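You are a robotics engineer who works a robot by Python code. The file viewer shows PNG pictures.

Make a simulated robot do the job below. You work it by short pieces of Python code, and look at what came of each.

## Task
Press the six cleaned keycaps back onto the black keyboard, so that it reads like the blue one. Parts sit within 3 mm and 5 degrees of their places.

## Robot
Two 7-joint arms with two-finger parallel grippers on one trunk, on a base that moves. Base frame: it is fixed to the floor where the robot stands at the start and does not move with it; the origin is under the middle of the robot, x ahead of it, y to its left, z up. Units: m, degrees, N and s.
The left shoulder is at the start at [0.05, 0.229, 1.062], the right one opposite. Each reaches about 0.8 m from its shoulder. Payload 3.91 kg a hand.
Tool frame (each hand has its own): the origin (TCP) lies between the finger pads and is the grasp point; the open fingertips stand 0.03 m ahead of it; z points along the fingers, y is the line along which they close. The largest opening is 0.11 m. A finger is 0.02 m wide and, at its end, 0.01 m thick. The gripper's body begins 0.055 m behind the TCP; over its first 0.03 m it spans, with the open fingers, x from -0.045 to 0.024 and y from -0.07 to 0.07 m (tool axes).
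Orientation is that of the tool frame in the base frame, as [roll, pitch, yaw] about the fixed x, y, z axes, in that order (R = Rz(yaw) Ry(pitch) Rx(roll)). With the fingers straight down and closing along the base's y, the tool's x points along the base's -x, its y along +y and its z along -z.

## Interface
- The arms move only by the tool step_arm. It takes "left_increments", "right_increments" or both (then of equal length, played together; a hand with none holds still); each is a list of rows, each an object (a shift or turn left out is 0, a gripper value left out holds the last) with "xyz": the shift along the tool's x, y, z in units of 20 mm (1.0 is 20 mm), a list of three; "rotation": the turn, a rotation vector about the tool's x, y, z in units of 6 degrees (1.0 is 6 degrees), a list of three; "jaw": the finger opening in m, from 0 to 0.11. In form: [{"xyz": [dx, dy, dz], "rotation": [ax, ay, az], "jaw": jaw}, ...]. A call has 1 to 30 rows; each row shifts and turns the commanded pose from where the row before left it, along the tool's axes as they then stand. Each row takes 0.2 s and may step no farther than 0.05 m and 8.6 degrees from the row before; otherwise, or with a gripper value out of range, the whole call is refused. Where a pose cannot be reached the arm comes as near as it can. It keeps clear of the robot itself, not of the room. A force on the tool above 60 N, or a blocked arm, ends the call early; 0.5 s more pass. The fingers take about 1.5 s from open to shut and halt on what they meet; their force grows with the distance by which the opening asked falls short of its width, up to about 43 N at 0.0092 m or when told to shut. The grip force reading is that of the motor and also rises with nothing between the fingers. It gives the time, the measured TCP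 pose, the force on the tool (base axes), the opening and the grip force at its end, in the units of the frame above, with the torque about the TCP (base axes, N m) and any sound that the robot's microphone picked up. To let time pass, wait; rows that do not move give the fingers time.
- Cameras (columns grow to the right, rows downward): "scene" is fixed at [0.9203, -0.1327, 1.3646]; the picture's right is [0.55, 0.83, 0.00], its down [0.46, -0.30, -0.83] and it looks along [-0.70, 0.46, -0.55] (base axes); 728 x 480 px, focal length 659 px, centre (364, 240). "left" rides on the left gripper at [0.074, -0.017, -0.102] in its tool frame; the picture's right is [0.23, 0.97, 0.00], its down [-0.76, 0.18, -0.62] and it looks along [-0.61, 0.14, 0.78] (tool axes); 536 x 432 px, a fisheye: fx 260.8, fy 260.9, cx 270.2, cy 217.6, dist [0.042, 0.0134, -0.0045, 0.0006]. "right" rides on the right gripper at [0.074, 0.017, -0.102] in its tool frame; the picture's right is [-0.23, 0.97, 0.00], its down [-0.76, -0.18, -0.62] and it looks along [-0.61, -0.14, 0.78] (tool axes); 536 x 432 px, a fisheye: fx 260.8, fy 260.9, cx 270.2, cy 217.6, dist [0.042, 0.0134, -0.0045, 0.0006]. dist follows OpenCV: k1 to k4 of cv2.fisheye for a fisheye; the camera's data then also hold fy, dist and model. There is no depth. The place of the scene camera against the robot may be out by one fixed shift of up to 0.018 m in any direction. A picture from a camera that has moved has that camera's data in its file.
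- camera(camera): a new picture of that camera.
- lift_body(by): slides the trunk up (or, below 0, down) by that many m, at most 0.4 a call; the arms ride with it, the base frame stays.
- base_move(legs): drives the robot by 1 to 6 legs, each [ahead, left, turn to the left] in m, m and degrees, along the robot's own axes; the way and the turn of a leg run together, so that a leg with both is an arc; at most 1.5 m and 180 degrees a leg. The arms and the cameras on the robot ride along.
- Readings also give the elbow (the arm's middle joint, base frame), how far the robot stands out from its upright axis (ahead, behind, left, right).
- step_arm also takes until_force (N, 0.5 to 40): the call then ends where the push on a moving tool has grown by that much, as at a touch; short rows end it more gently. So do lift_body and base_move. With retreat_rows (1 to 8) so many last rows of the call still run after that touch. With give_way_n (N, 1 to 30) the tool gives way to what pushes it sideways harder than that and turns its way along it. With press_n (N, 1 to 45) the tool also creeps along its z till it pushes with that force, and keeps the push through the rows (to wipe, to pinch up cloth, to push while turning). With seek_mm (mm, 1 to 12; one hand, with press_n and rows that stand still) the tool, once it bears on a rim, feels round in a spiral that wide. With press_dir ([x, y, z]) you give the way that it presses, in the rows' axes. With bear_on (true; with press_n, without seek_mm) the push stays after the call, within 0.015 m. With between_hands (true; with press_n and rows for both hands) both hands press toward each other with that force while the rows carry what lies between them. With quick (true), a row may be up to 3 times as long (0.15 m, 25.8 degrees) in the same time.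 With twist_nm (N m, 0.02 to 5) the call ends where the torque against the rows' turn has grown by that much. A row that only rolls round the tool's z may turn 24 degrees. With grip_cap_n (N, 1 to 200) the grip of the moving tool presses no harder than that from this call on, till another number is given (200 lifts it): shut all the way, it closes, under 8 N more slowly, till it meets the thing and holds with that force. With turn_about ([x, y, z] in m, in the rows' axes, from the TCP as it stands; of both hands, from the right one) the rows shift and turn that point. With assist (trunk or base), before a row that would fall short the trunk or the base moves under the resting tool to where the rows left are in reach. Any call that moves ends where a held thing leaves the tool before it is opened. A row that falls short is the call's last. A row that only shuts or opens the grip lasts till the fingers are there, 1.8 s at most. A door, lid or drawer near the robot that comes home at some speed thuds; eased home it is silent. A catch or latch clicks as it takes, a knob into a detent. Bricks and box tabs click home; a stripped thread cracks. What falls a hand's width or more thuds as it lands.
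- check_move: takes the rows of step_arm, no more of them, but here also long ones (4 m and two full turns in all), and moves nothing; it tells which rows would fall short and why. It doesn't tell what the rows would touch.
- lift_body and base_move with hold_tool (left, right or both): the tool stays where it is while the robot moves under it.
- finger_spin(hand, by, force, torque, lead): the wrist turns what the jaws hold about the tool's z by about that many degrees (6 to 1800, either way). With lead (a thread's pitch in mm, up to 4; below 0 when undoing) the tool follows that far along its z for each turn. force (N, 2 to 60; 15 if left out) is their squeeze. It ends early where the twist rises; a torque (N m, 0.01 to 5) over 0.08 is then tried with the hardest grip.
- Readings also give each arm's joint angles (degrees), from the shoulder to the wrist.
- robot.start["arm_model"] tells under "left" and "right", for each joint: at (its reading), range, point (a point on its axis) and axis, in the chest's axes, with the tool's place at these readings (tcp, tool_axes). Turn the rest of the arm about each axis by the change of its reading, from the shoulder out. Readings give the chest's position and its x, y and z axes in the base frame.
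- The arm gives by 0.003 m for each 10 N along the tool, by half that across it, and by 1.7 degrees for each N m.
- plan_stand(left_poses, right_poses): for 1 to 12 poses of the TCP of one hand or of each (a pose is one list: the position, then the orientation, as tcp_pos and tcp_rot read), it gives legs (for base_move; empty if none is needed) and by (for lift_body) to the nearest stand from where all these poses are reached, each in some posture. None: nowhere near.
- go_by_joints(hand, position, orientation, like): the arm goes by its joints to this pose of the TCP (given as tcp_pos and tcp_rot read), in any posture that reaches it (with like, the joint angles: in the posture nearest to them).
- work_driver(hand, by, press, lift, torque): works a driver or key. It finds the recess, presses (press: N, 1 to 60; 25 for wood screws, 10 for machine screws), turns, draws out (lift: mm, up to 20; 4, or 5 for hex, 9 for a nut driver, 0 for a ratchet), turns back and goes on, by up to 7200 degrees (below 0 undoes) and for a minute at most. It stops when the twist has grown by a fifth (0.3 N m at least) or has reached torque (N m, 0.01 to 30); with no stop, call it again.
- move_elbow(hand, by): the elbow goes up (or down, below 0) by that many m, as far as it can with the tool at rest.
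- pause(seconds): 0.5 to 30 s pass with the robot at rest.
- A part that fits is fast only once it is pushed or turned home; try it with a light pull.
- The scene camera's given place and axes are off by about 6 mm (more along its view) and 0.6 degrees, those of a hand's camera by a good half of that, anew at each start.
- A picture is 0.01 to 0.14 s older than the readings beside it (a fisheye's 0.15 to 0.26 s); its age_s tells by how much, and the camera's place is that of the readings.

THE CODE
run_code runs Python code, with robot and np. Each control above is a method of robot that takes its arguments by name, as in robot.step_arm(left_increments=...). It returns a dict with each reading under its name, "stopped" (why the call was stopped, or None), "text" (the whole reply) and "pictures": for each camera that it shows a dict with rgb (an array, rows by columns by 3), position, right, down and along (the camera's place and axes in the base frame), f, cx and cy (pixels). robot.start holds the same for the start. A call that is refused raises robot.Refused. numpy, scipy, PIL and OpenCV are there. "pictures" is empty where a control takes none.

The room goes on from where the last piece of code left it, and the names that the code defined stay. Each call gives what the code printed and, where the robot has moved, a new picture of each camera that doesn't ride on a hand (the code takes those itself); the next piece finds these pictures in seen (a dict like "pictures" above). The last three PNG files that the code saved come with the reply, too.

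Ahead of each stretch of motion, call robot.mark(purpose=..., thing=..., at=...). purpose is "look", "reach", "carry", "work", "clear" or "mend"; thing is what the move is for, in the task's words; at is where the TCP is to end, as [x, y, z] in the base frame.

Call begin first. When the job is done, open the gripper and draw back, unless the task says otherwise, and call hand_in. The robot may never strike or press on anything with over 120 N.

Request:
begin()

```text
The code runs in /workdir/runs/start0.
time_s: 0.0
left_tcp_pos: [0.3789, 0.4591, 1.085]
left_tcp_rot: [-180.0, 0.0, -179.9]
left_ft_force: [0.0, 0.7, -0.1]
left_torque: [0.02, 0.0, 0.01]
left_grip_width: 0.1104
left_grasp_force: 0.0
left_joint angles: [103.8, -10.6, 66.6, 91.6, 74.2, 114.8, 92.7]
left_elbow: [0.3453, 0.193, 1.1443]
right_tcp_pos: [0.3524, 0.0109, 1.1389]
right_tcp_rot: [-179.9, 0.0, 180.0]
right_ft_force: [-0.2, 0.8, -0.3]
right_torque: [-0.03, 0.0, -0.01]
right_grip_width: 0.1099
right_grasp_force: 0.1
right_joint angles: [113.9, 8.4, -67.5, 87.1, -65.2, 115.2, -90.9]
right_elbow: [0.3315, -0.2562, 1.1953]
trunk travel left (down, up): [-0.282, 0.221]
robot x, y, heading: [-0.0011, -0.0013, -0.1]
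stands out: [0.424, 0.295, 0.529, 0.32]
chest position: [-0.0004, 0.0003, 1.0623]
chest axes: [[1.0, 0.0, 0.0], [0.0, 1.0, 0.0], [0.0, 0.0, 1.0]]
at 0 s; pictures: scene
```

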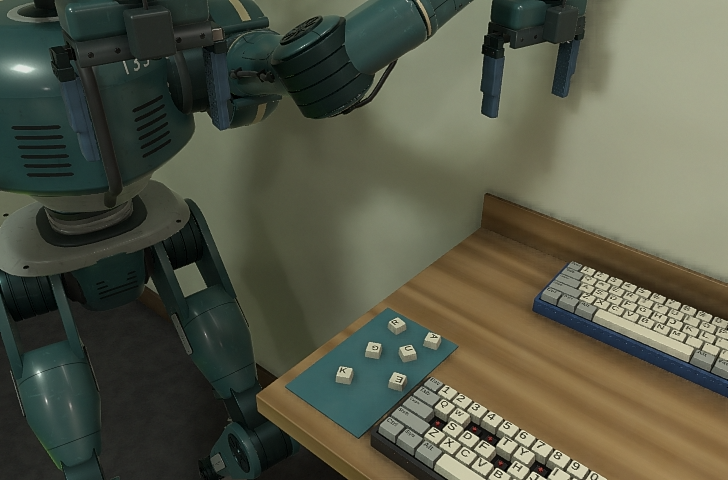

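```python
from PIL import Image
import cv2, json
print(robot.start.keys())
print(robot.start['text'])
def save(pic,name,scale=1,crop=None):
    im=Image.fromarray(pic['rgb'])
    if crop: im=im.crop(crop)
    if scale!=1: im=im.resize((int(im.width*scale),int(im.height*scale)),Image.LANCZOS)
    im.save(name)
P={}
for c in ['scene','left','right']:
    r=robot.camera(camera=c); P[c]=r['pictures'][c]
    print({k:v for k,v in P[c].items() if k!='rgb'})
save(P['scene'],'s.png',3,(260,240,728,480))
save(P['left'],'l.png',2);save(P['right'],'r.png',2)
print(robot.start['arm_model'])
```

```text
dict_keys(['stopped', 'text', 'time_s', 'left_tcp_pos', 'left_tcp_rot', 'left_ft_force', 'left_torque', 'left_grip_width', 'left_grasp_force', 'left_joint angles', 'left_elbow', 'right_tcp_pos', 'right_tcp_rot', 'right_ft_force', 'right_torque', 'right_grip_width', 'right_grasp_force', 'right_joint angles', 'right_elbow', 'trunk travel left (down, up)', 'robot x, y, heading', 'stands out', 'chest position', 'chest axes', 'pictures', 'arm_model'])
time_s: 0.0
left_tcp_pos: [0.3789, 0.4591, 1.085]
left_tcp_rot: [-180.0, 0.0, -179.9]
left_ft_force: [0.0, 0.7, -0.1]
left_torque: [0.02, 0.0, 0.01]
left_grip_width: 0.1104
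left_grasp_force: 0.0
left_joint angles: [103.8, -10.6, 66.6, 91.6, 74.2, 114.8, 92.7]
left_elbow: [0.3453, 0.193, 1.1443]
right_tcp_pos: [0.3524, 0.0109, 1.1389]
right_tcp_rot: [-179.9, 0.0, 180.0]
right_ft_force: [-0.2, 0.8, -0.3]
right_torque: [-0.03, 0.0, -0.01]
right_grip_width: 0.1099
right_grasp_force: 0.1
right_joint angles: [113.9, 8.4, -67.5, 87.1, -65.2, 115.2, -90.9]
right_elbow: [0.3315, -0.2562, 1.1953]
trunk travel left (down, up): [-0.282, 0.221]
robot x, y, heading: [-0.0011, -0.0013, -0.1]
stands out: [0.424, 0.295, 0.529, 0.32]
chest position: [-0.0004, 0.0003, 1.0623]
chest axes: [[1.0, 0.0, 0.0], [0.0, 1.0, 0.0], [0.0, 0.0, 1.0]]
{'position': array([ 0.9203, -0.1327,  1.3646]), 'right': array([0.5507, 0.8347, 0.    ]), 'down': array([ 0.4605, -0.3038, -0.834 ]), 'along': array([-0.6962,  0.4593, -0.5517]), 'f': 659.4, 'cx': 364.0, 'cy': 240.0, 'age_s': 0.038}
{'position': array([0.3049, 0.4405, 1.1872]), 'right': array([-2.282e-01,  9.736e-01,  7.000e-04]), 'down': array([0.7612, 0.1779, 0.6237]), 'along': array([ 0.6071,  0.1429, -0.7816]), 'f': 260.8, 'cx': 270.2, 'cy': 217.6, 'fy': 260.9, 'dist': array([ 0.042 ,  0.0134, -0.0045,  0.0006]), 'model': 'fisheye', 'age_s': 0.225}
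{'position': array([0.278 , 0.0283, 1.2404]), 'right': array([2.268e-01, 9.740e-01, 1.000e-04]), 'down': array([ 0.7611, -0.1773,  0.6239]), 'along': array([ 0.6077, -0.1414, -0.7815]), 'f': 260.8, 'cx': 270.2, 'cy': 217.6, 'fy': 260.9, 'dist': array([ 0.042 ,  0.0134, -0.0045,  0.0006]), 'model': 'fisheye', 'age_s': 0.208}
{'left': {'at': [103.83, -10.61, 66.64, 91.58, 74.24, 114.76, 92.72], 'range': [[-66.0, 170.0], [-23.0, 147.0], [-147.0, 147.0], [2.0, 144.0], [-164.0, 164.0], [-115.0, 115.0], [-172.0, 172.0]], 'point': [[0.05, 0.1646, 0.0], [0.05, 0.229, 0.0], [0.1388, 0.2119, 0.0219], [0.3472, 0.19, 0.0814], [0.3705, 0.2738, 0.1265], [0.3792, 0.4589, 0.212], [0.3793, 0.4589, 0.157]], 'axis': [[0.0, -1.0, 0.0], [-0.2391, 0.0, 0.971], [-0.9544, 0.1842, -0.235], [-0.2904, -0.3898, 0.8739], [-0.043, -0.907, -0.4188], [-0.9989, 0.0473, 0.0], [0.0, 0.0, 1.0]], 'slides': [False, False, False, False, False, False, False], 'tcp': [0.3793, 0.4589, 0.022], 'tool_axes': [[-1.0, -0.0002, 0.0], [-0.0002, 1.0, 0.0], [0.0, 0.0, -1.0]]}, 'right': {'at': [113.88, 8.39, -67.45, 87.06, -65.24, 115.16, -90.92], 'range': [[-66.0, 170.0], [-23.0, 147.0], [-147.0, 147.0], [2.0, 144.0], [-164.0, 164.0], [-115.0, 115.0], [-172.0, 172.0]], 'point': [[0.05, -0.1646, 0.0], [0.05, -0.229, 0.0], [0.1341, -0.2426, 0.0372], [0.3298, -0.256, 0.1322], [0.3493, -0.1729, 0.1806], [0.3522, 0.0117, 0.2674], [0.3522, 0.0117, 0.2124]], 'axis': [[0.0, -1.0, 0.0], [0.4047, 0.0, -0.9144], [0.9046, -0.1459, 0.4004], [-0.425, -0.3794, 0.8219], [0.0145, 0.905, 0.4252], [-0.9999, 0.016, 0.0], [0.0, 0.0, -1.0]], 'slides': [False, False, False, False, False, False, False], 'tcp': [0.3522, 0.0117, 0.0774], 'tool_axes': [[-1.0, 0.0, 0.0], [0.0, 1.0, 0.0], [0.0, 0.0, -1.0]]}}
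at 0 s; pictures: s.png, l.png, r.png
```

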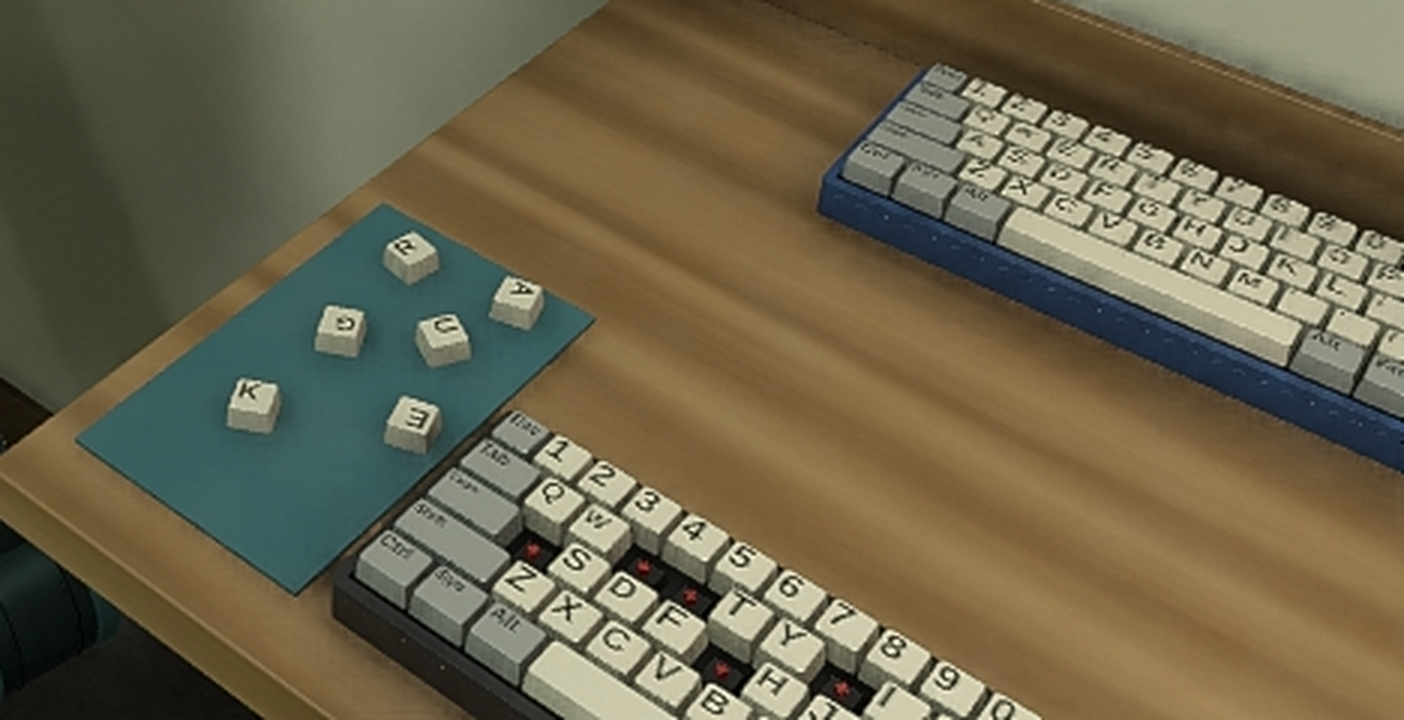

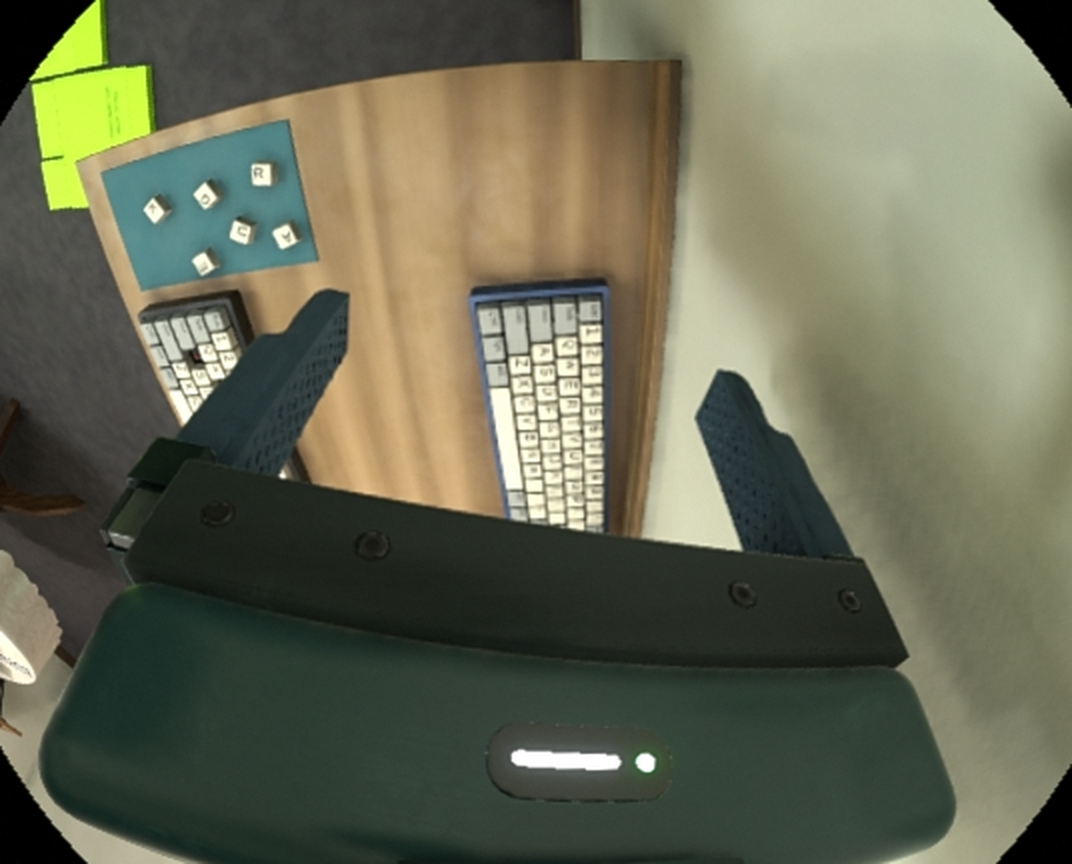

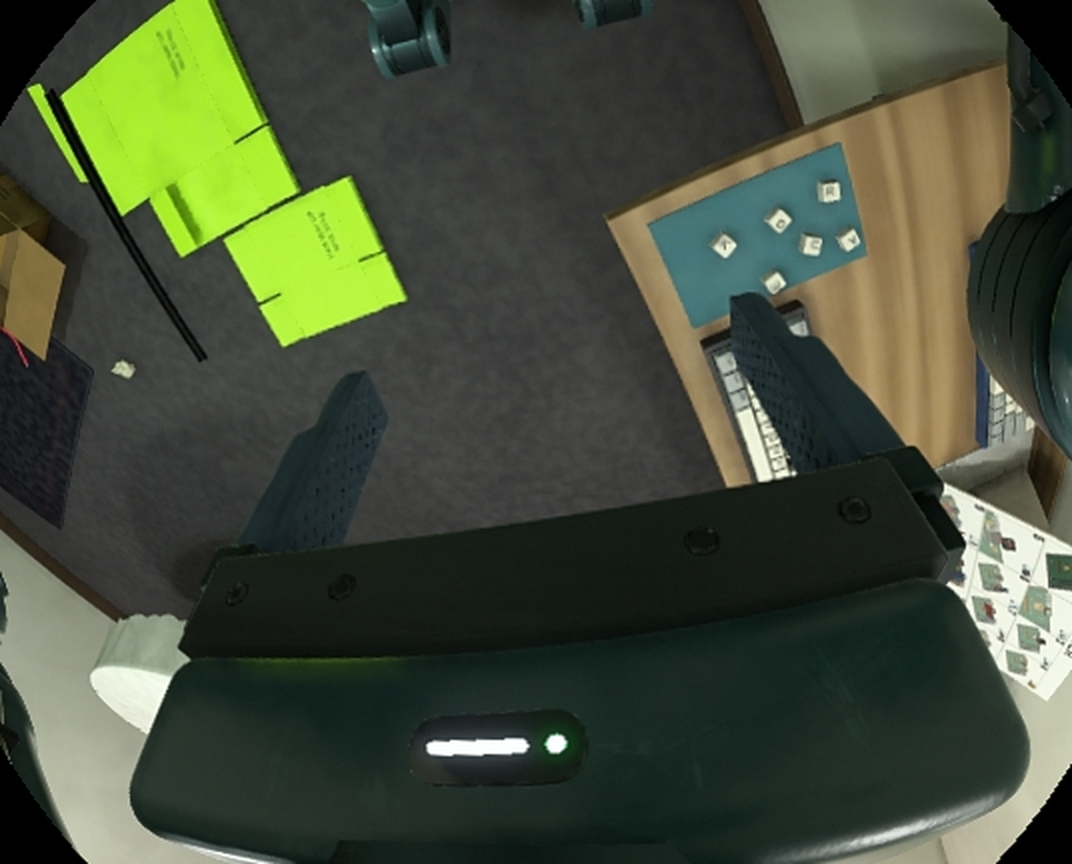

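```python
from scipy.spatial.transform import Rotation as Rot
from scipy.optimize import least_squares
def Rcam(p): return np.stack([p['right'],p['down'],p['along']],1)
def ray(p,uv):
    uv=np.asarray(uv,float)
    x=(uv[...,0]-p['cx'])/p['f']; y=(uv[...,1]-p['cy'])/p.get('fy',p['f'])
    if p.get('model')=='fisheye':
        k=p['dist']; td=np.hypot(x,y); t=td.copy()
        for _ in range(12):
            t2=t*t
            t=t-(t*(1+k[0]*t2+k[1]*t2**2+k[2]*t2**3+k[3]*t2**4)-td)/(1+3*k[0]*t2+5*k[1]*t2**2+7*k[2]*t2**3+9*k[3]*t2**4)
        s=np.sin(t)/np.maximum(td,1e-9)
        d=np.stack([x*s,y*s,np.cos(t)],-1)
    else:
        d=np.stack([x,y,np.ones_like(x)],-1); d/=np.linalg.norm(d,axis=-1,keepdims=True)
    return d@Rcam(p).T
def proj(p,X):
    c=(np.asarray(X,float)-p['position'])@Rcam(p)
    if p.get('model')=='fisheye':
        k=p['dist']; r=np.hypot(c[...,0],c[...,1]); t=np.arctan2(r,c[...,2]); t2=t*t
        s=t*(1+k[0]*t2+k[1]*t2**2+k[2]*t2**3+k[3]*t2**4)/np.maximum(r,1e-9)
        x=c[...,0]*s;y=c[...,1]*s
    else: x=c[...,0]/c[...,2]; y=c[...,1]/c[...,2]
    return np.stack([p['cx']+p['f']*x,p['cy']+p.get('fy',p['f'])*y],-1)
def onz(p,uv,z):
    d=ray(p,uv); t=(z-p['position'][2])/d[...,2]
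    return p['position']+d*t[...,None]
def tri(obs):
    A=np.zeros((3,3));b=np.zeros(3)
    for p,uv in obs:
        d=ray(p,uv);M=np.eye(3)-np.outer(d,d);A+=M;b+=M@p['position']
    X=np.linalg.solve(A,b)
    return X,[np.round(proj(p,X)-uv,1) for p,uv in obs]
np.set_printoptions(precision=4,suppress=True,linewidth=150)
S,L,R=P['scene'],P['left'],P['right']
sc=lambda u,v:np.array([260+u/3,240+v/3])
h=lambda u,v:np.array([u/2,v/2])
pts={'R':(sc(410,248),h(261,174),h(830,190)),'A':(sc(519,292),h(285,236),h(850,239)),'G':(sc(341,322),h(205,193),h(779,219)),'U':(sc(443,330),h(241,231),h(812,244)),'K':(sc(253,395),h(155,209),h(724,244)),'E':(sc(413,414),h(204,262),h(774,281)),
'm1':(sc(77,440),h(102,171),h(650,224)),'m2':(sc(383,204),h(289,120),h(840,143)),'m3':(sc(595,319),h(319,261),h(867,256)),'m4':(sc(297,595),h(141,290),h(695,327))}
for k,(a,b,c) in pts.items():
    print(k,tri([(S,a),(L,b),(R,c)]),tri([(L,b),(R,c)]))
save(L,'l.png',7,(35,50,185,220));save(R,'r.png',7,(300,55,450,250));save(S,'s.png',8,(320,305,460,400))
```

```text
R (array([0.4043, 0.2542, 0.8133]), [array([-2.3, -0.6]), array([1.3, 1.4]), array([ 0., -0.])]) (array([0.4027, 0.2529, 0.8156]), [array([-0.1,  0.6]), array([-0. , -0.5])])
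A (array([0.4518, 0.2754, 0.8135]), [array([-2.4, -0.6]), array([1.4, 1.7]), array([-0.2, -0.2])]) (array([0.4496, 0.274 , 0.8162]), [array([-0.2,  0.9]), array([-0. , -0.7])])
G (array([0.4246, 0.2045, 0.8127]), [array([-2.7, -1.1]), array([1.6, 2. ]), array([-0.2, -0.4])]) (array([0.4224, 0.2033, 0.816 ]), [array([-0.2,  1.1]), array([-0.1, -1. ])])
U (array([0.4522, 0.2363, 0.813 ]), [array([-2.3, -0.8]), array([1.3, 1.6]), array([-0.2, -0.2])]) (array([0.4502, 0.2352, 0.8158]), [array([-0.2,  0.8]), array([-0. , -0.7])])
K (array([0.4407, 0.153 , 0.8126]), [array([-2.3, -0.8]), array([1.2, 1.4]), array([ 0.1, -0.3])]) (array([0.439 , 0.1522, 0.8149]), [array([-0.1,  0.8]), array([-0.1, -0.7])])
E (array([0.4834, 0.1988, 0.8126]), [array([-2.4, -0.7]), array([1.2, 1.5]), array([-0.1, -0.3])]) (array([0.4813, 0.1978, 0.8151]), [array([-0.1,  0.8]), array([-0.1, -0.7])])
m1 (array([0.4142, 0.0904, 0.8027]), [array([-1.4, -2. ]), array([1.5, 1.8]), array([-1. , -0.7])]) (array([0.4119, 0.0913, 0.8078]), [array([-0.2,  1.3]), array([-0.1, -1.3])])
m2 (array([0.3645, 0.2697, 0.8031]), [array([-1.4, -0.6]), array([0.8, 1.9]), array([-0.2, -0.7])]) (array([0.3635, 0.2688, 0.8051]), [array([-0.2,  1.3]), array([-0. , -1.1])])
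m3 (array([0.4738, 0.3001, 0.8033]), [array([-1.5, -0.9]), array([0.9, 2.1]), array([-0.7, -0.9])]) (array([0.4716, 0.2992, 0.8066]), [array([-0.3,  1.5]), array([-0.1, -1.3])])
m4 (array([0.5231, 0.12  , 0.8031]), [array([-2.3, -2.5]), array([1.9, 1.3]), array([-1.1,  0.2])]) (array([0.5184, 0.1209, 0.8096]), [array([-0.1,  0.5]), array([-0. , -0.5])])
at 0 s; pictures: l.png, r.png, s.png
```

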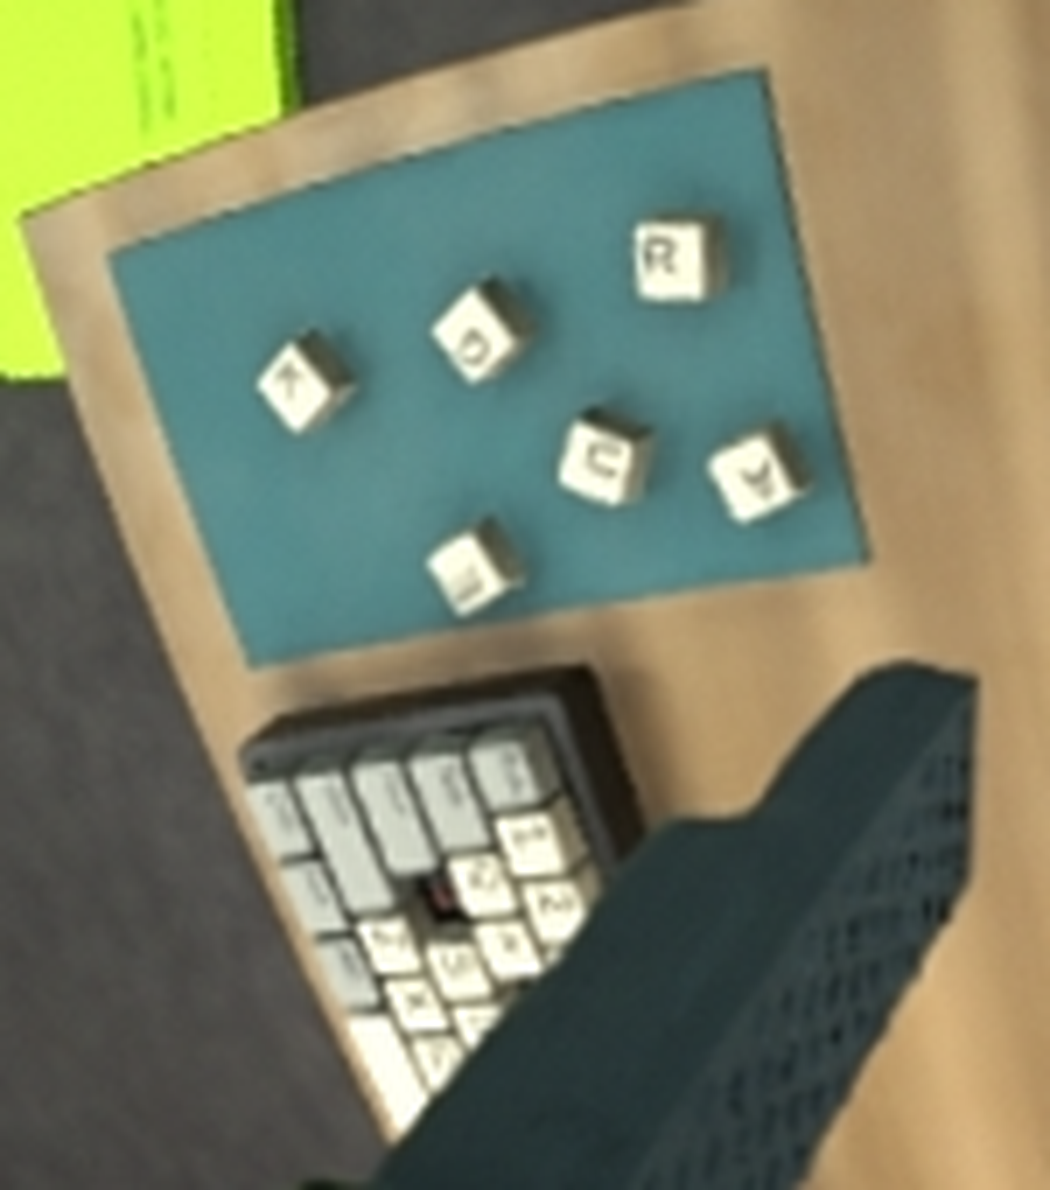

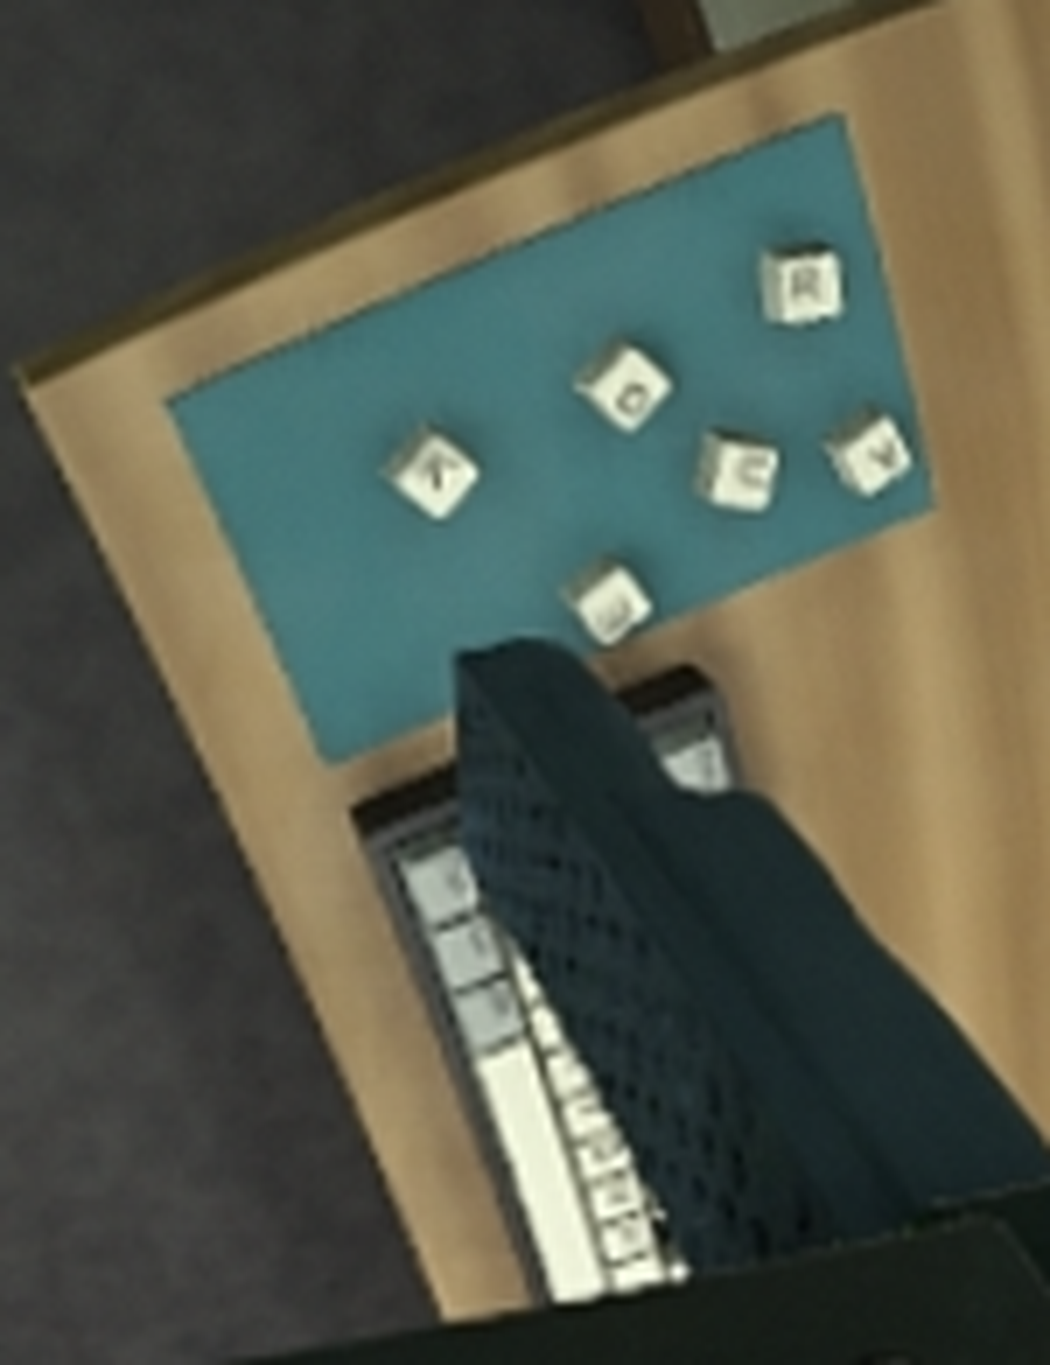

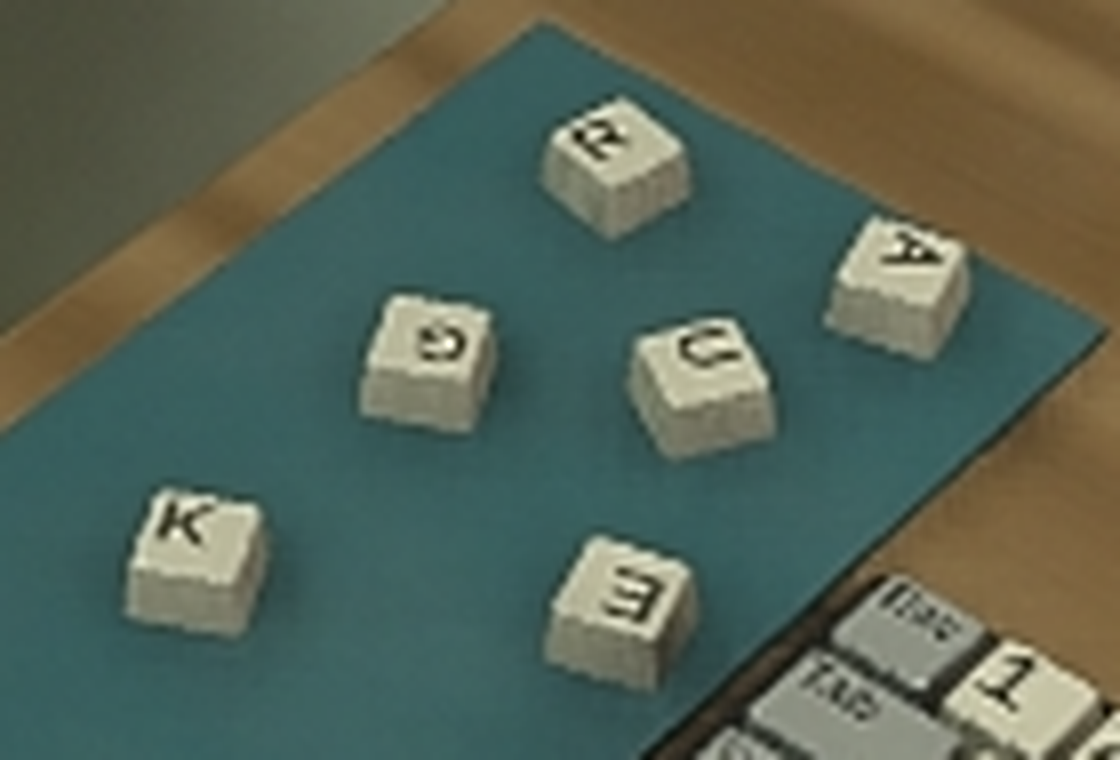

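```python
def ortho(p,c,half,z,res=0.0002,ang=0,name=None,grid=None):
    # picture right = direction ang (deg, base), up = ang+90
    hx,hy=half if hasattr(half,'__len__') else (half,half)
    nx,ny=int(round(2*hx/res)),int(round(2*hy/res))
    a=np.radians(ang);ex=np.array([np.cos(a),np.sin(a),0]);ey=np.array([-np.sin(a),np.cos(a),0])
    U,V=np.meshgrid((np.arange(nx)-nx/2)*res,-(np.arange(ny)-ny/2)*res)
    X=np.array([c[0],c[1],z])+U[...,None]*ex+V[...,None]*ey
    uv=proj(p,X).astype(np.float32)
    im=cv2.remap(p['rgb'],uv[...,0],uv[...,1],cv2.INTER_CUBIC)
    if name: Image.fromarray(im).save(name)
    return im
ortho(S,(0.44,0.21),0.09,0.813,name='a.png');
print(tri([(S,sc(533,551)),(L,np.array([35+441/7,50+897/7]))]))
print(tri([(S,sc(561,455)),(L,np.array([35+531/7,50+842/7]))]))
print(tri([(S,sc(385,555)),(L,np.array([35+280/7,50+820/7])),(R,np.array([300+440/7,55+885/7]))]))
ortho(S,(0.62,0.22),(0.15,0.1),0.835,res=0.00025,name='b.png');
ortho(L,(0.66,0.5),(0.18,0.1),0.835,res=0.0003,name='c.png');
```

```text
(array([0.57  , 0.1869, 0.8256]), [array([-2.9, -0.5]), array([1.2, 1.2])])
(array([0.5447, 0.2202, 0.8312]), [array([-2.4, -0.4]), array([1.1, 1.1])])
(array([0.5492, 0.1422, 0.8323]), [array([ 0. , -0.8]), array([0.3, 0.6]), array([-0.6, -0.4])])
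at 0 s; pictures: a.png, b.png, c.png
```

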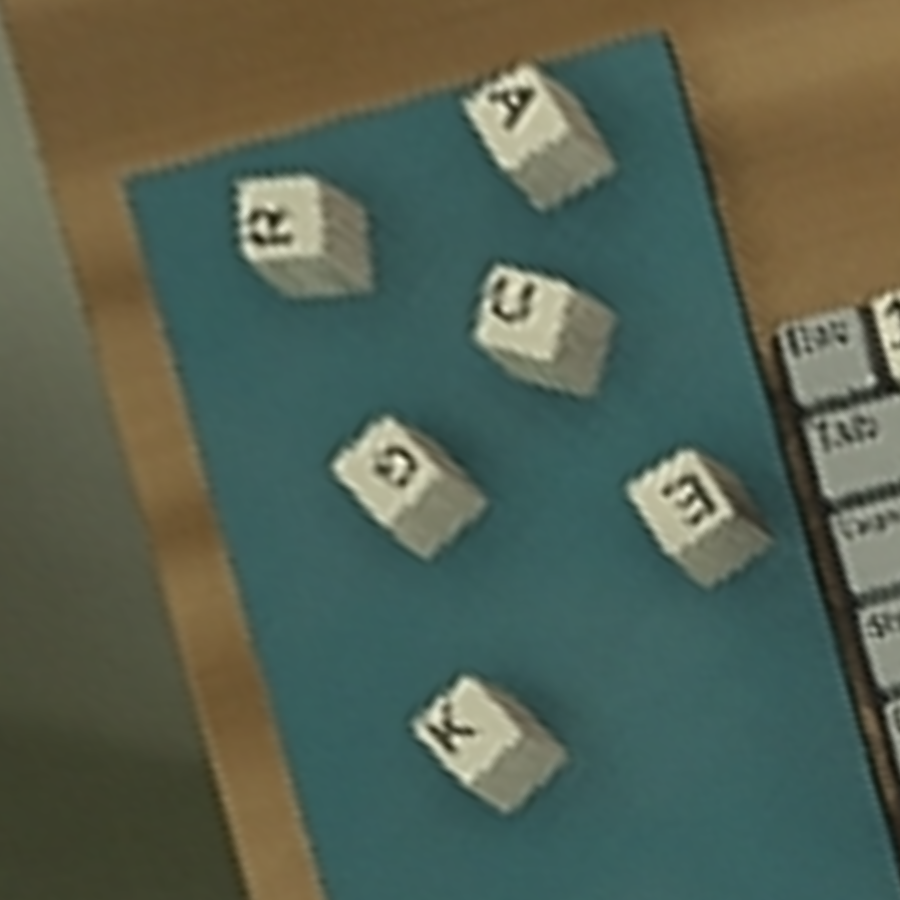

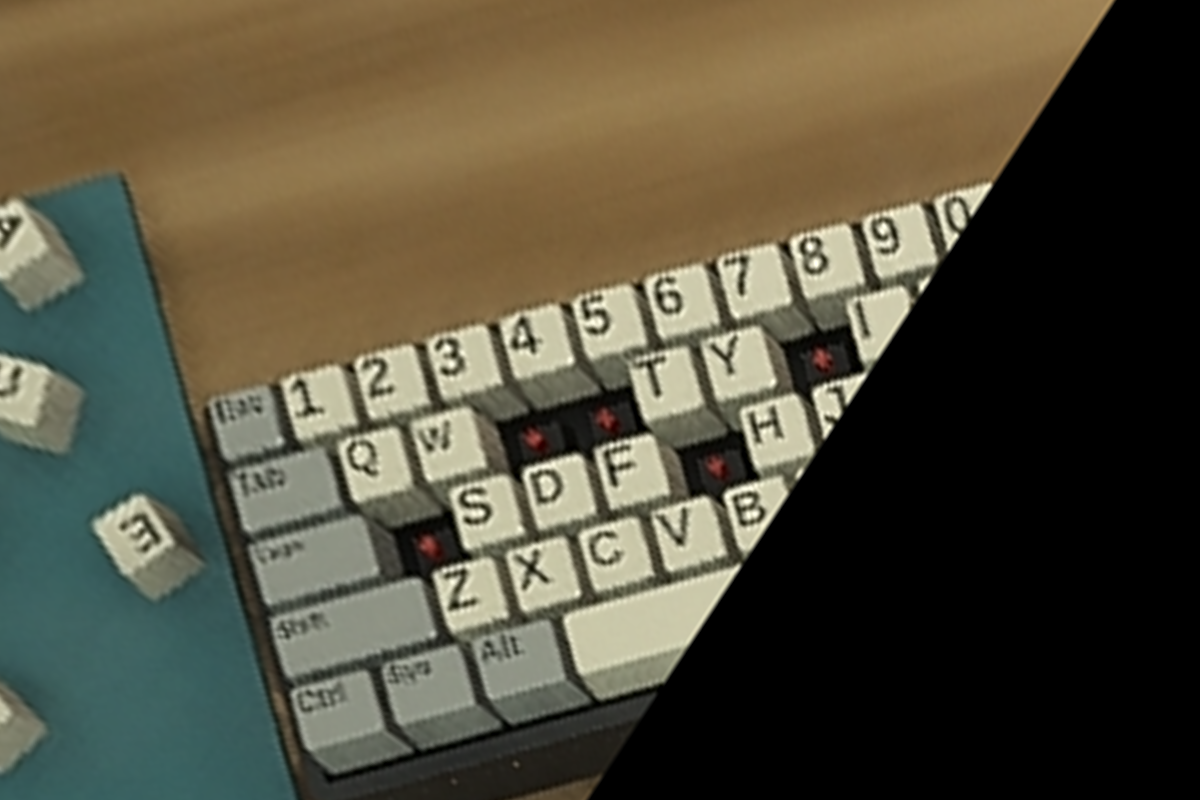

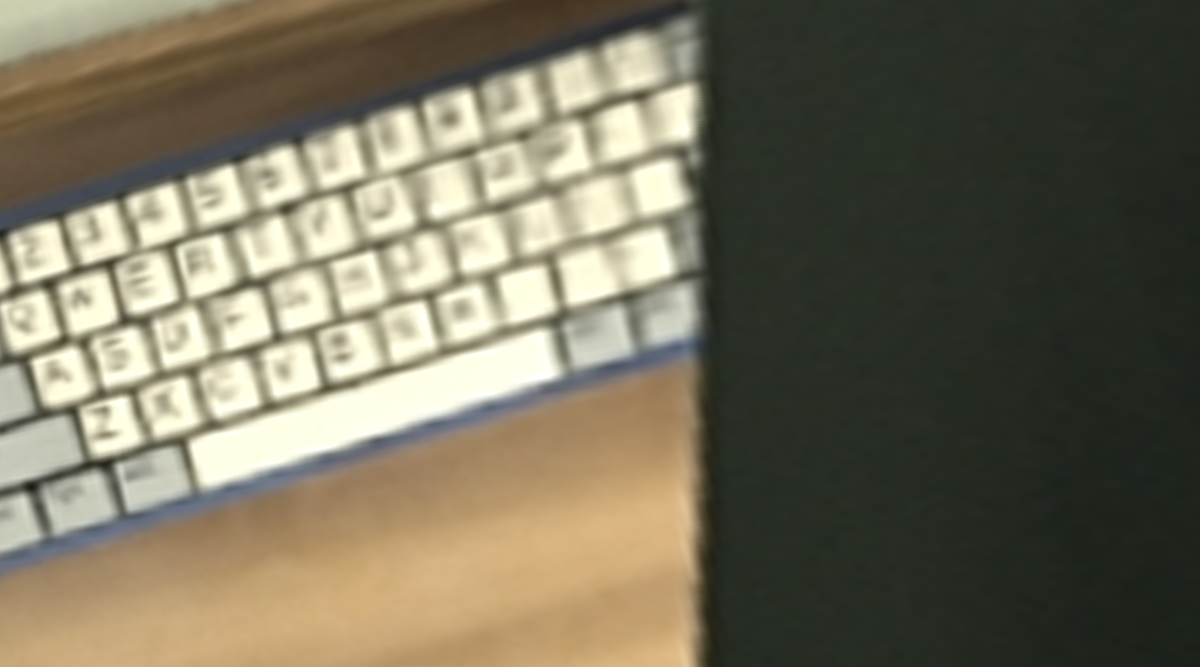

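```python
ortho(S,(0.58,0.475),(0.16,0.07),0.835,res=0.00025,ang=15.5,name='c.png');
print('wheels',onz(R,h(410,75),0.08),onz(R,h(615,25),0.08))
print('desk',onz(R,h(606,218),0.802),onz(R,h(1000,65),0.802),onz(L,h(680,62),0.85))
print('wall foot',onz(R,h(790,125),0.0),onz(R,h(742,0),0.0))
caps={'R':(0.4035,0.2535,92),'A':(0.4505,0.2745,-58),'G':(0.4235,0.204,-137),'U':(0.451,0.2357,-15),'K':(0.44,0.1526,42),'E':(0.482,0.198,-143)}
kb=15.5;ex=np.array([np.cos(np.radians(kb)),np.sin(np.radians(kb))]);ey=np.array([-ex[1],ex[0]])
A0=np.array([0.569,0.186]);u=0.01905
slotk={'A':(0,0),'G':(4,0),'K':(7,0),'E':(1.75,1),'R':(2.75,1),'U':(5.75,1)}
slots={k:A0+u*(a*ex+b*ey) for k,(a,b) in slotk.items()}
print(slots)
for yaw in [195.5,105.5,285.5,15.5]:
    r=robot.plan_stand(left_poses=[[*slots['K'],0.86,180,0,yaw],[*slots['K'],0.92,180,0,yaw],[0.4035,0.2535,0.84,180,0,yaw],[0.44,0.15,0.84,180,0,yaw]])
    print(yaw,r['text'])
im=(255*(S['rgb']/255.)**0.55).astype(np.uint8);Image.fromarray(im).resize((1456,960),Image.LANCZOS).save('s.png')
```

```text
wheels [ 0.2036 -0.2277  0.08  ] [0.2044 0.1969 0.08  ]
desk [0.4036 0.0558 0.802 ] [0.2961 0.451  0.802 ] [0.2736 0.5181 0.85  ]
wall foot [0.4733 0.5807 0.    ] [0.1777 0.4959 0.    ]
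{'A': array([0.569, 0.186]), 'G': array([0.6424, 0.2064]), 'K': array([0.6975, 0.2216]), 'E': array([0.596 , 0.2133]), 'R': array([0.6144, 0.2184]), 'U': array([0.6695, 0.2336])}
195.5 legs: [[0.15, -0.075, 0.0]]
by: 0.0
105.5 legs: [[0.15, -0.075, 0.0]]
by: 0.0
285.5 legs: [[0.15, -0.075, 0.0]]
by: 0.0
15.5 legs: [[0.15, -0.075, 0.0]]
by: 0.0
at 0 s; pictures: scene, c.png, s.png
```

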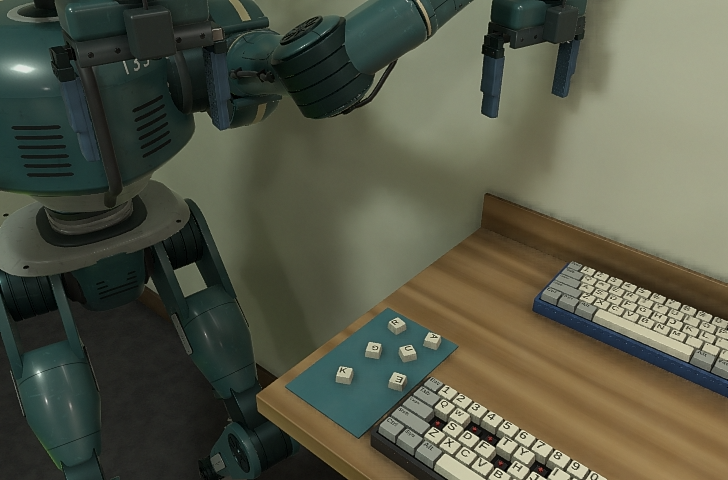

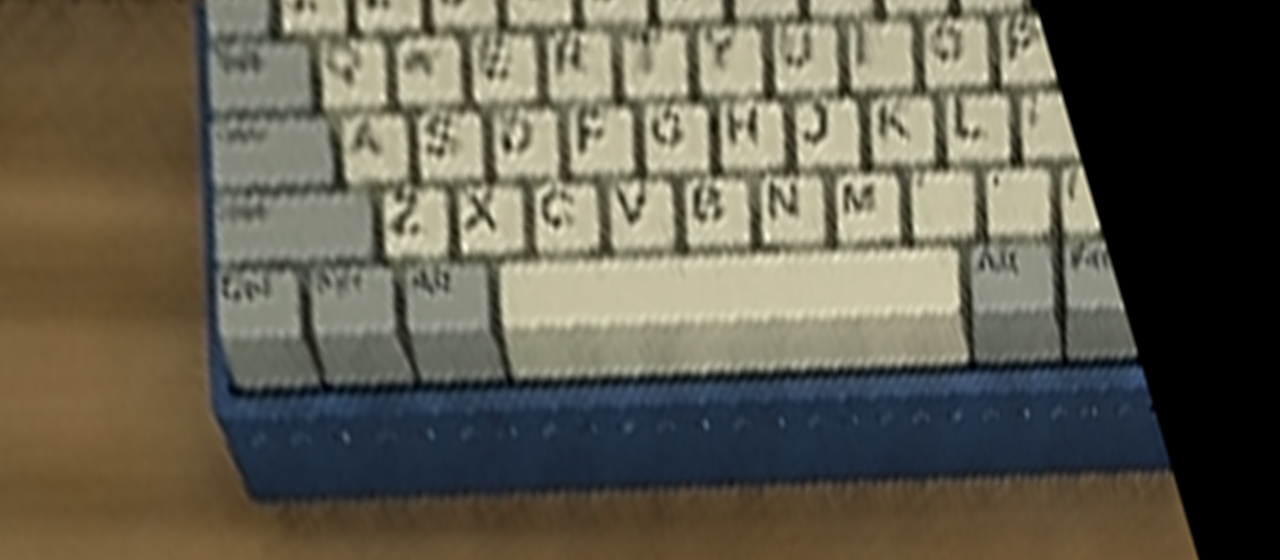

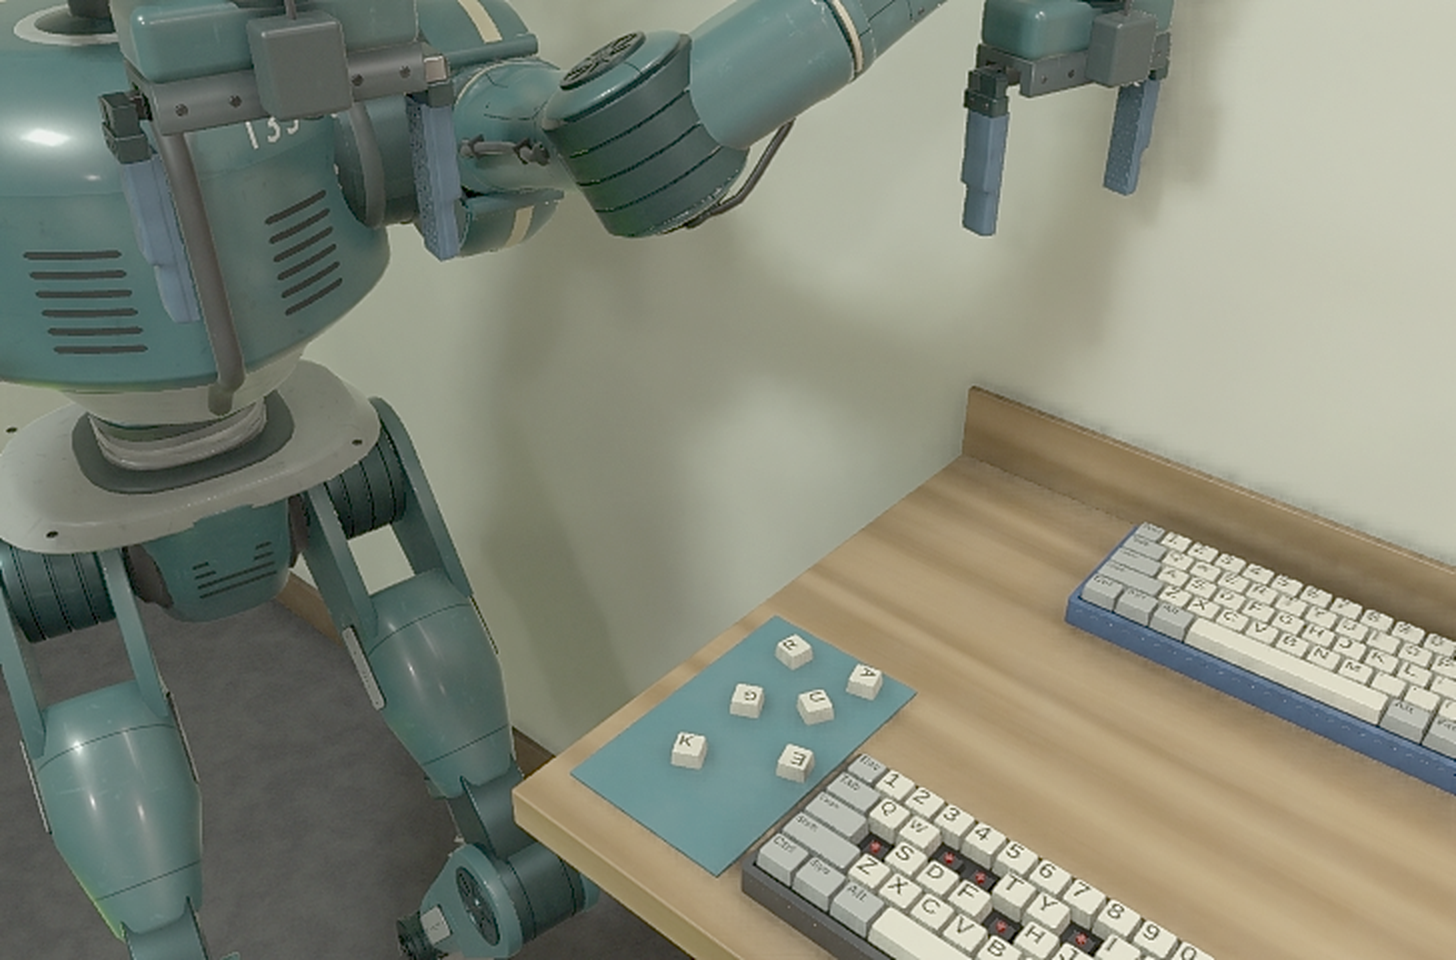

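```python
def RM(rpy): return Rot.from_euler('xyz',rpy,degrees=True).as_matrix()
def down(yaw): return RM([180,0,yaw])
def rows_from(p0,R0,poses):
    rows=[];p=np.array(p0,float);Rr=R0
    for q in poses:
        p1=np.array(q[0],float);R1=q[1]
        row={'xyz':[float(v) for v in Rr.T@(p1-p)/0.02],'rotation':[float(v) for v in np.degrees(Rot.from_matrix(Rr.T@R1).as_rotvec())/6]}
        if len(q)>2 and q[2] is not None: row['jaw']=float(q[2])
        rows.append(row);p=p1;Rr=R1
    return rows
st=robot.start
def tour(off,order,pl):
    ps=[];y0=180
    for k in order:
        c=caps[k];yp=pl[k];yg=yp-(kb-c[2])
        last=ps[-1][0]+off if ps else np.array(st['left_tcp_pos'])+off
        a=np.array([c[0],c[1],0.89]);b=np.array([*slots[k],0.89])
        for p,y in [((last+a)/2,(y0+yg)/2),([c[0],c[1],0.84],yg),((a+b)/2,(yg+yp)/2),([*slots[k],0.86],yp)]:
            ps.append((np.array(p)-off,down(y)))
        y0=yp
    return robot.check_move(left_increments=rows_from(st['left_tcp_pos'],RM(st['left_tcp_rot']),ps))['text']
pl={k:105.5 for k in caps}
for off in [(0.15,-0.075,0),(0.15,-0.075,0.15),(0.12,-0.075,0.12),(0.12,-0.02,0.12)]:
    for order in ['AUKR','AEG']:
        try: print(off,order,tour(np.array(off),order,pl))
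        except robot.Refused as e: print(off,order,e)
```

```text
(0.15, -0.075, 0) AUKR left hand would fall short: row 3, 4, 5, 6, 7, 8, 9, 10, 11, 12, 13, 14, 15, 16 (row 3: the arm would meet the robot's body; short by 0.036 m and 14.0 degrees; another posture of the arm reaches the last pose; with assist the robot looks for a place from which the rows are in reach)
(0.15, -0.075, 0) AEG left hand would fall short: row 3, 4, 5, 6, 7, 8, 9, 10, 11, 12 (row 3: the arm would meet the robot's body; short by 0.036 m and 14.0 degrees; another posture of the arm reaches the last pose; with assist the robot looks for a place from which the rows are in reach)
(0.15, -0.075, 0.15) AUKR left hand would fall short: row 3, 4, 5, 6, 7, 8, 9, 10, 11, 12, 13, 14, 15, 16 (row 3: the arm would meet the other arm; short by 0.044 m and 18.0 degrees; another posture of the arm reaches the last pose; with assist the robot looks for a place from which the rows are in reach)
(0.15, -0.075, 0.15) AEG left hand would fall short: row 3, 4, 5, 6, 7, 8, 9, 10, 11, 12 (row 3: the arm would meet the other arm; short by 0.044 m and 18.0 degrees; another posture of the arm reaches the last pose; with assist the robot looks for a place from which the rows are in reach)
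(0.12, -0.075, 0.12) AUKR left hand would fall short: row 3, 4, 5, 6, 7, 8, 9, 10, 11, 12, 13, 14, 15, 16 (row 3: the arm would meet the other arm; short by 0.042 m and 18.0 degrees; another posture of the arm reaches the last pose; with assist the robot looks for a place from which the rows are in reach)
(0.12, -0.075, 0.12) AEG left hand would fall short: row 3, 4, 5, 6, 7, 8, 9, 10, 11, 12 (row 3: the arm would meet the other arm; short by 0.042 m and 18.0 degrees; another posture of the arm reaches the last pose; with assist the robot looks for a place from which the rows are in reach)
(0.12, -0.02, 0.12) AUKR left hand would fall short: row 2, 3, 4, 5, 6, 7, 8, 9, 10, 11, 12, 13, 14, 15, 16 (row 2: the arm would meet the other arm; short by 0.07 m and 23.0 degrees; another posture of the arm reaches the last pose; with assist the robot looks for a place from which the rows are in reach)
(0.12, -0.02, 0.12) AEG left hand would fall short: row 2, 3, 4, 5, 6, 7, 8, 9, 10, 11, 12 (row 2: the arm would meet the other arm; short by 0.07 m and 23.0 degrees; another posture of the arm reaches the last pose; with assist the robot looks for a place from which the rows are in reach)
at 0 s; pictures: scene
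```

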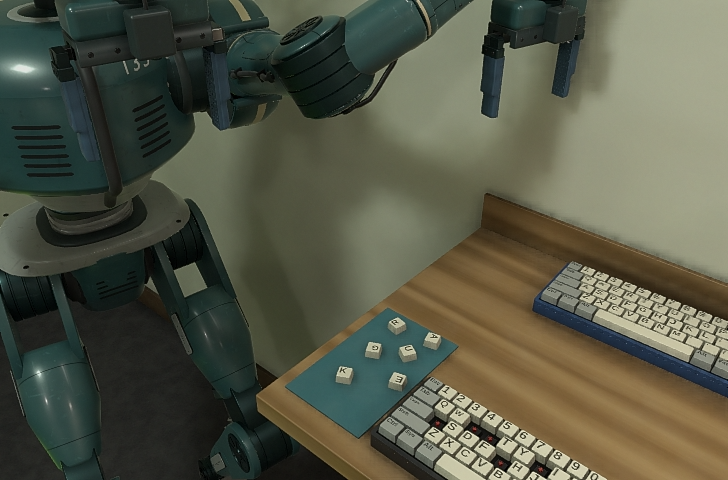

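```python
for uv in [(350,177),(405,297),(285,346),(225,238),(298,192),(268,124),(212,0),(185,255)]: print(uv,onz(R,h(*uv),0.0))
for uv in [(375,70),(448,65),(580,22),(650,15)]: print('wheel',uv,onz(R,h(*uv),0.08))
def tour2(b,order,pl):
    bx,by,ph,dz=b;Rz=RM([0,0,-ph])
    ps=[];y0=180;last=np.array(st['left_tcp_pos'])
    T=lambda p:Rz@(np.array(p)-[bx,by,dz])
    for k in order:
        c=caps[k];yp=pl[k]-ph;yg=yp-(kb-c[2])
        a=T([c[0],c[1],0.89]);b=T([*slots[k],0.89])
        for p,y in [((last+a)/2,(y0+yg)/2),(T([c[0],c[1],0.84]),yg),((a+b)/2,(yg+yp)/2),(T([*slots[k],0.86]),yp)]:
            ps.append((p,down(y)))
        y0=yp;last=b
    return robot.check_move(left_increments=rows_from(st['left_tcp_pos'],RM(st['left_tcp_rot']),ps))
for b in [(0.15,-0.15,0,0),(0.15,-0.2,0,0),(0.17,-0.15,-15,0),(0.12,-0.1,-20,0),(0.1,-0.05,-30,0),(0.1,-0.05,-30,0.1)]:
    for order in ['AUKR','AEG']:
        try: r=tour2(b,order,pl);print(b,order,r['text'][:170])
        except robot.Refused as e: print(b,order,e)
print(r.keys())
```

```text
(350, 177) [ 0.3785 -0.4579  0.    ]
(405, 297) [ 0.7155 -0.4346  0.    ]
(285, 346) [ 0.7564 -0.837   0.    ]
(225, 238) [ 0.4058 -0.8556  0.    ]
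(298, 192) [ 0.3683 -0.6004  0.    ]
(268, 124) [ 0.1846 -0.6081  0.    ]
(212, 0) [-0.1524 -0.6341  0.    ]
(185, 255) [ 0.4028 -1.005   0.    ]
wheel (375, 70) [ 0.1693 -0.2949  0.08  ]
wheel (448, 65) [ 0.2073 -0.1466  0.08  ]
wheel (580, 22) [0.1857 0.1299 0.08  ]
wheel (650, 15) [0.1951 0.2701 0.08  ]
(0.15, -0.15, 0, 0) AUKR left hand would fall short: row 10, 11 (row 10: the arm would meet the robot's body; short by 0.057 m and 5.0 degrees; another posture of the arm reaches the last pose; w
(0.15, -0.15, 0, 0) AEG every row is in reach
(0.15, -0.2, 0, 0) AUKR every row is in reach
(0.15, -0.2, 0, 0) AEG every row is in reach
(0.17, -0.15, -15, 0) AUKR left hand would fall short: row 10 (row 10: joint 4 at its end (1 is at the shoulder); short by 0.042 m and 4.0 degrees; another posture of the arm reaches the last pose;
(0.17, -0.15, -15, 0) AEG left hand would fall short: row 10, 11 (row 10: joint 4 at its end (1 is at the shoulder); short by 0.027 m and 20.0 degrees; another posture of the arm reaches the last 
(0.12, -0.1, -20, 0) AUKR left hand would fall short: row 10, 14 (row 10: joint 4 at its end (1 is at the shoulder); short by 0.025 m and 2.0 degrees; another posture of the arm reaches the last p
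(0.12, -0.1, -20, 0) AEG left hand would fall short: row 10, 11 (row 10: joint 4 at its end (1 is at the shoulder); short by 0.023 m and 16.0 degrees; another posture of the arm reaches the last 
(0.1, -0.05, -30, 0) AUKR left hand would fall short: row 10, 14, 15 (row 10: joint 4 at its end (1 is at the shoulder); short by 0.046 m and 4.0 degrees; another posture of the arm reaches the la
(0.1, -0.05, -30, 0) AEG left hand would fall short: row 10, 11 (row 10: joint 4 at its end (1 is at the shoulder); short by 0.052 m and 39.0 degrees; another posture of the arm reaches the last 
(0.1, -0.05, -30, 0.1) AUKR every row is in reach
(0.1, -0.05, -30, 0.1) AEG every row is in reach
dict_keys(['stopped', 'text', 'every row is in reach', 'pictures'])
at 0 s; pictures: scene
```

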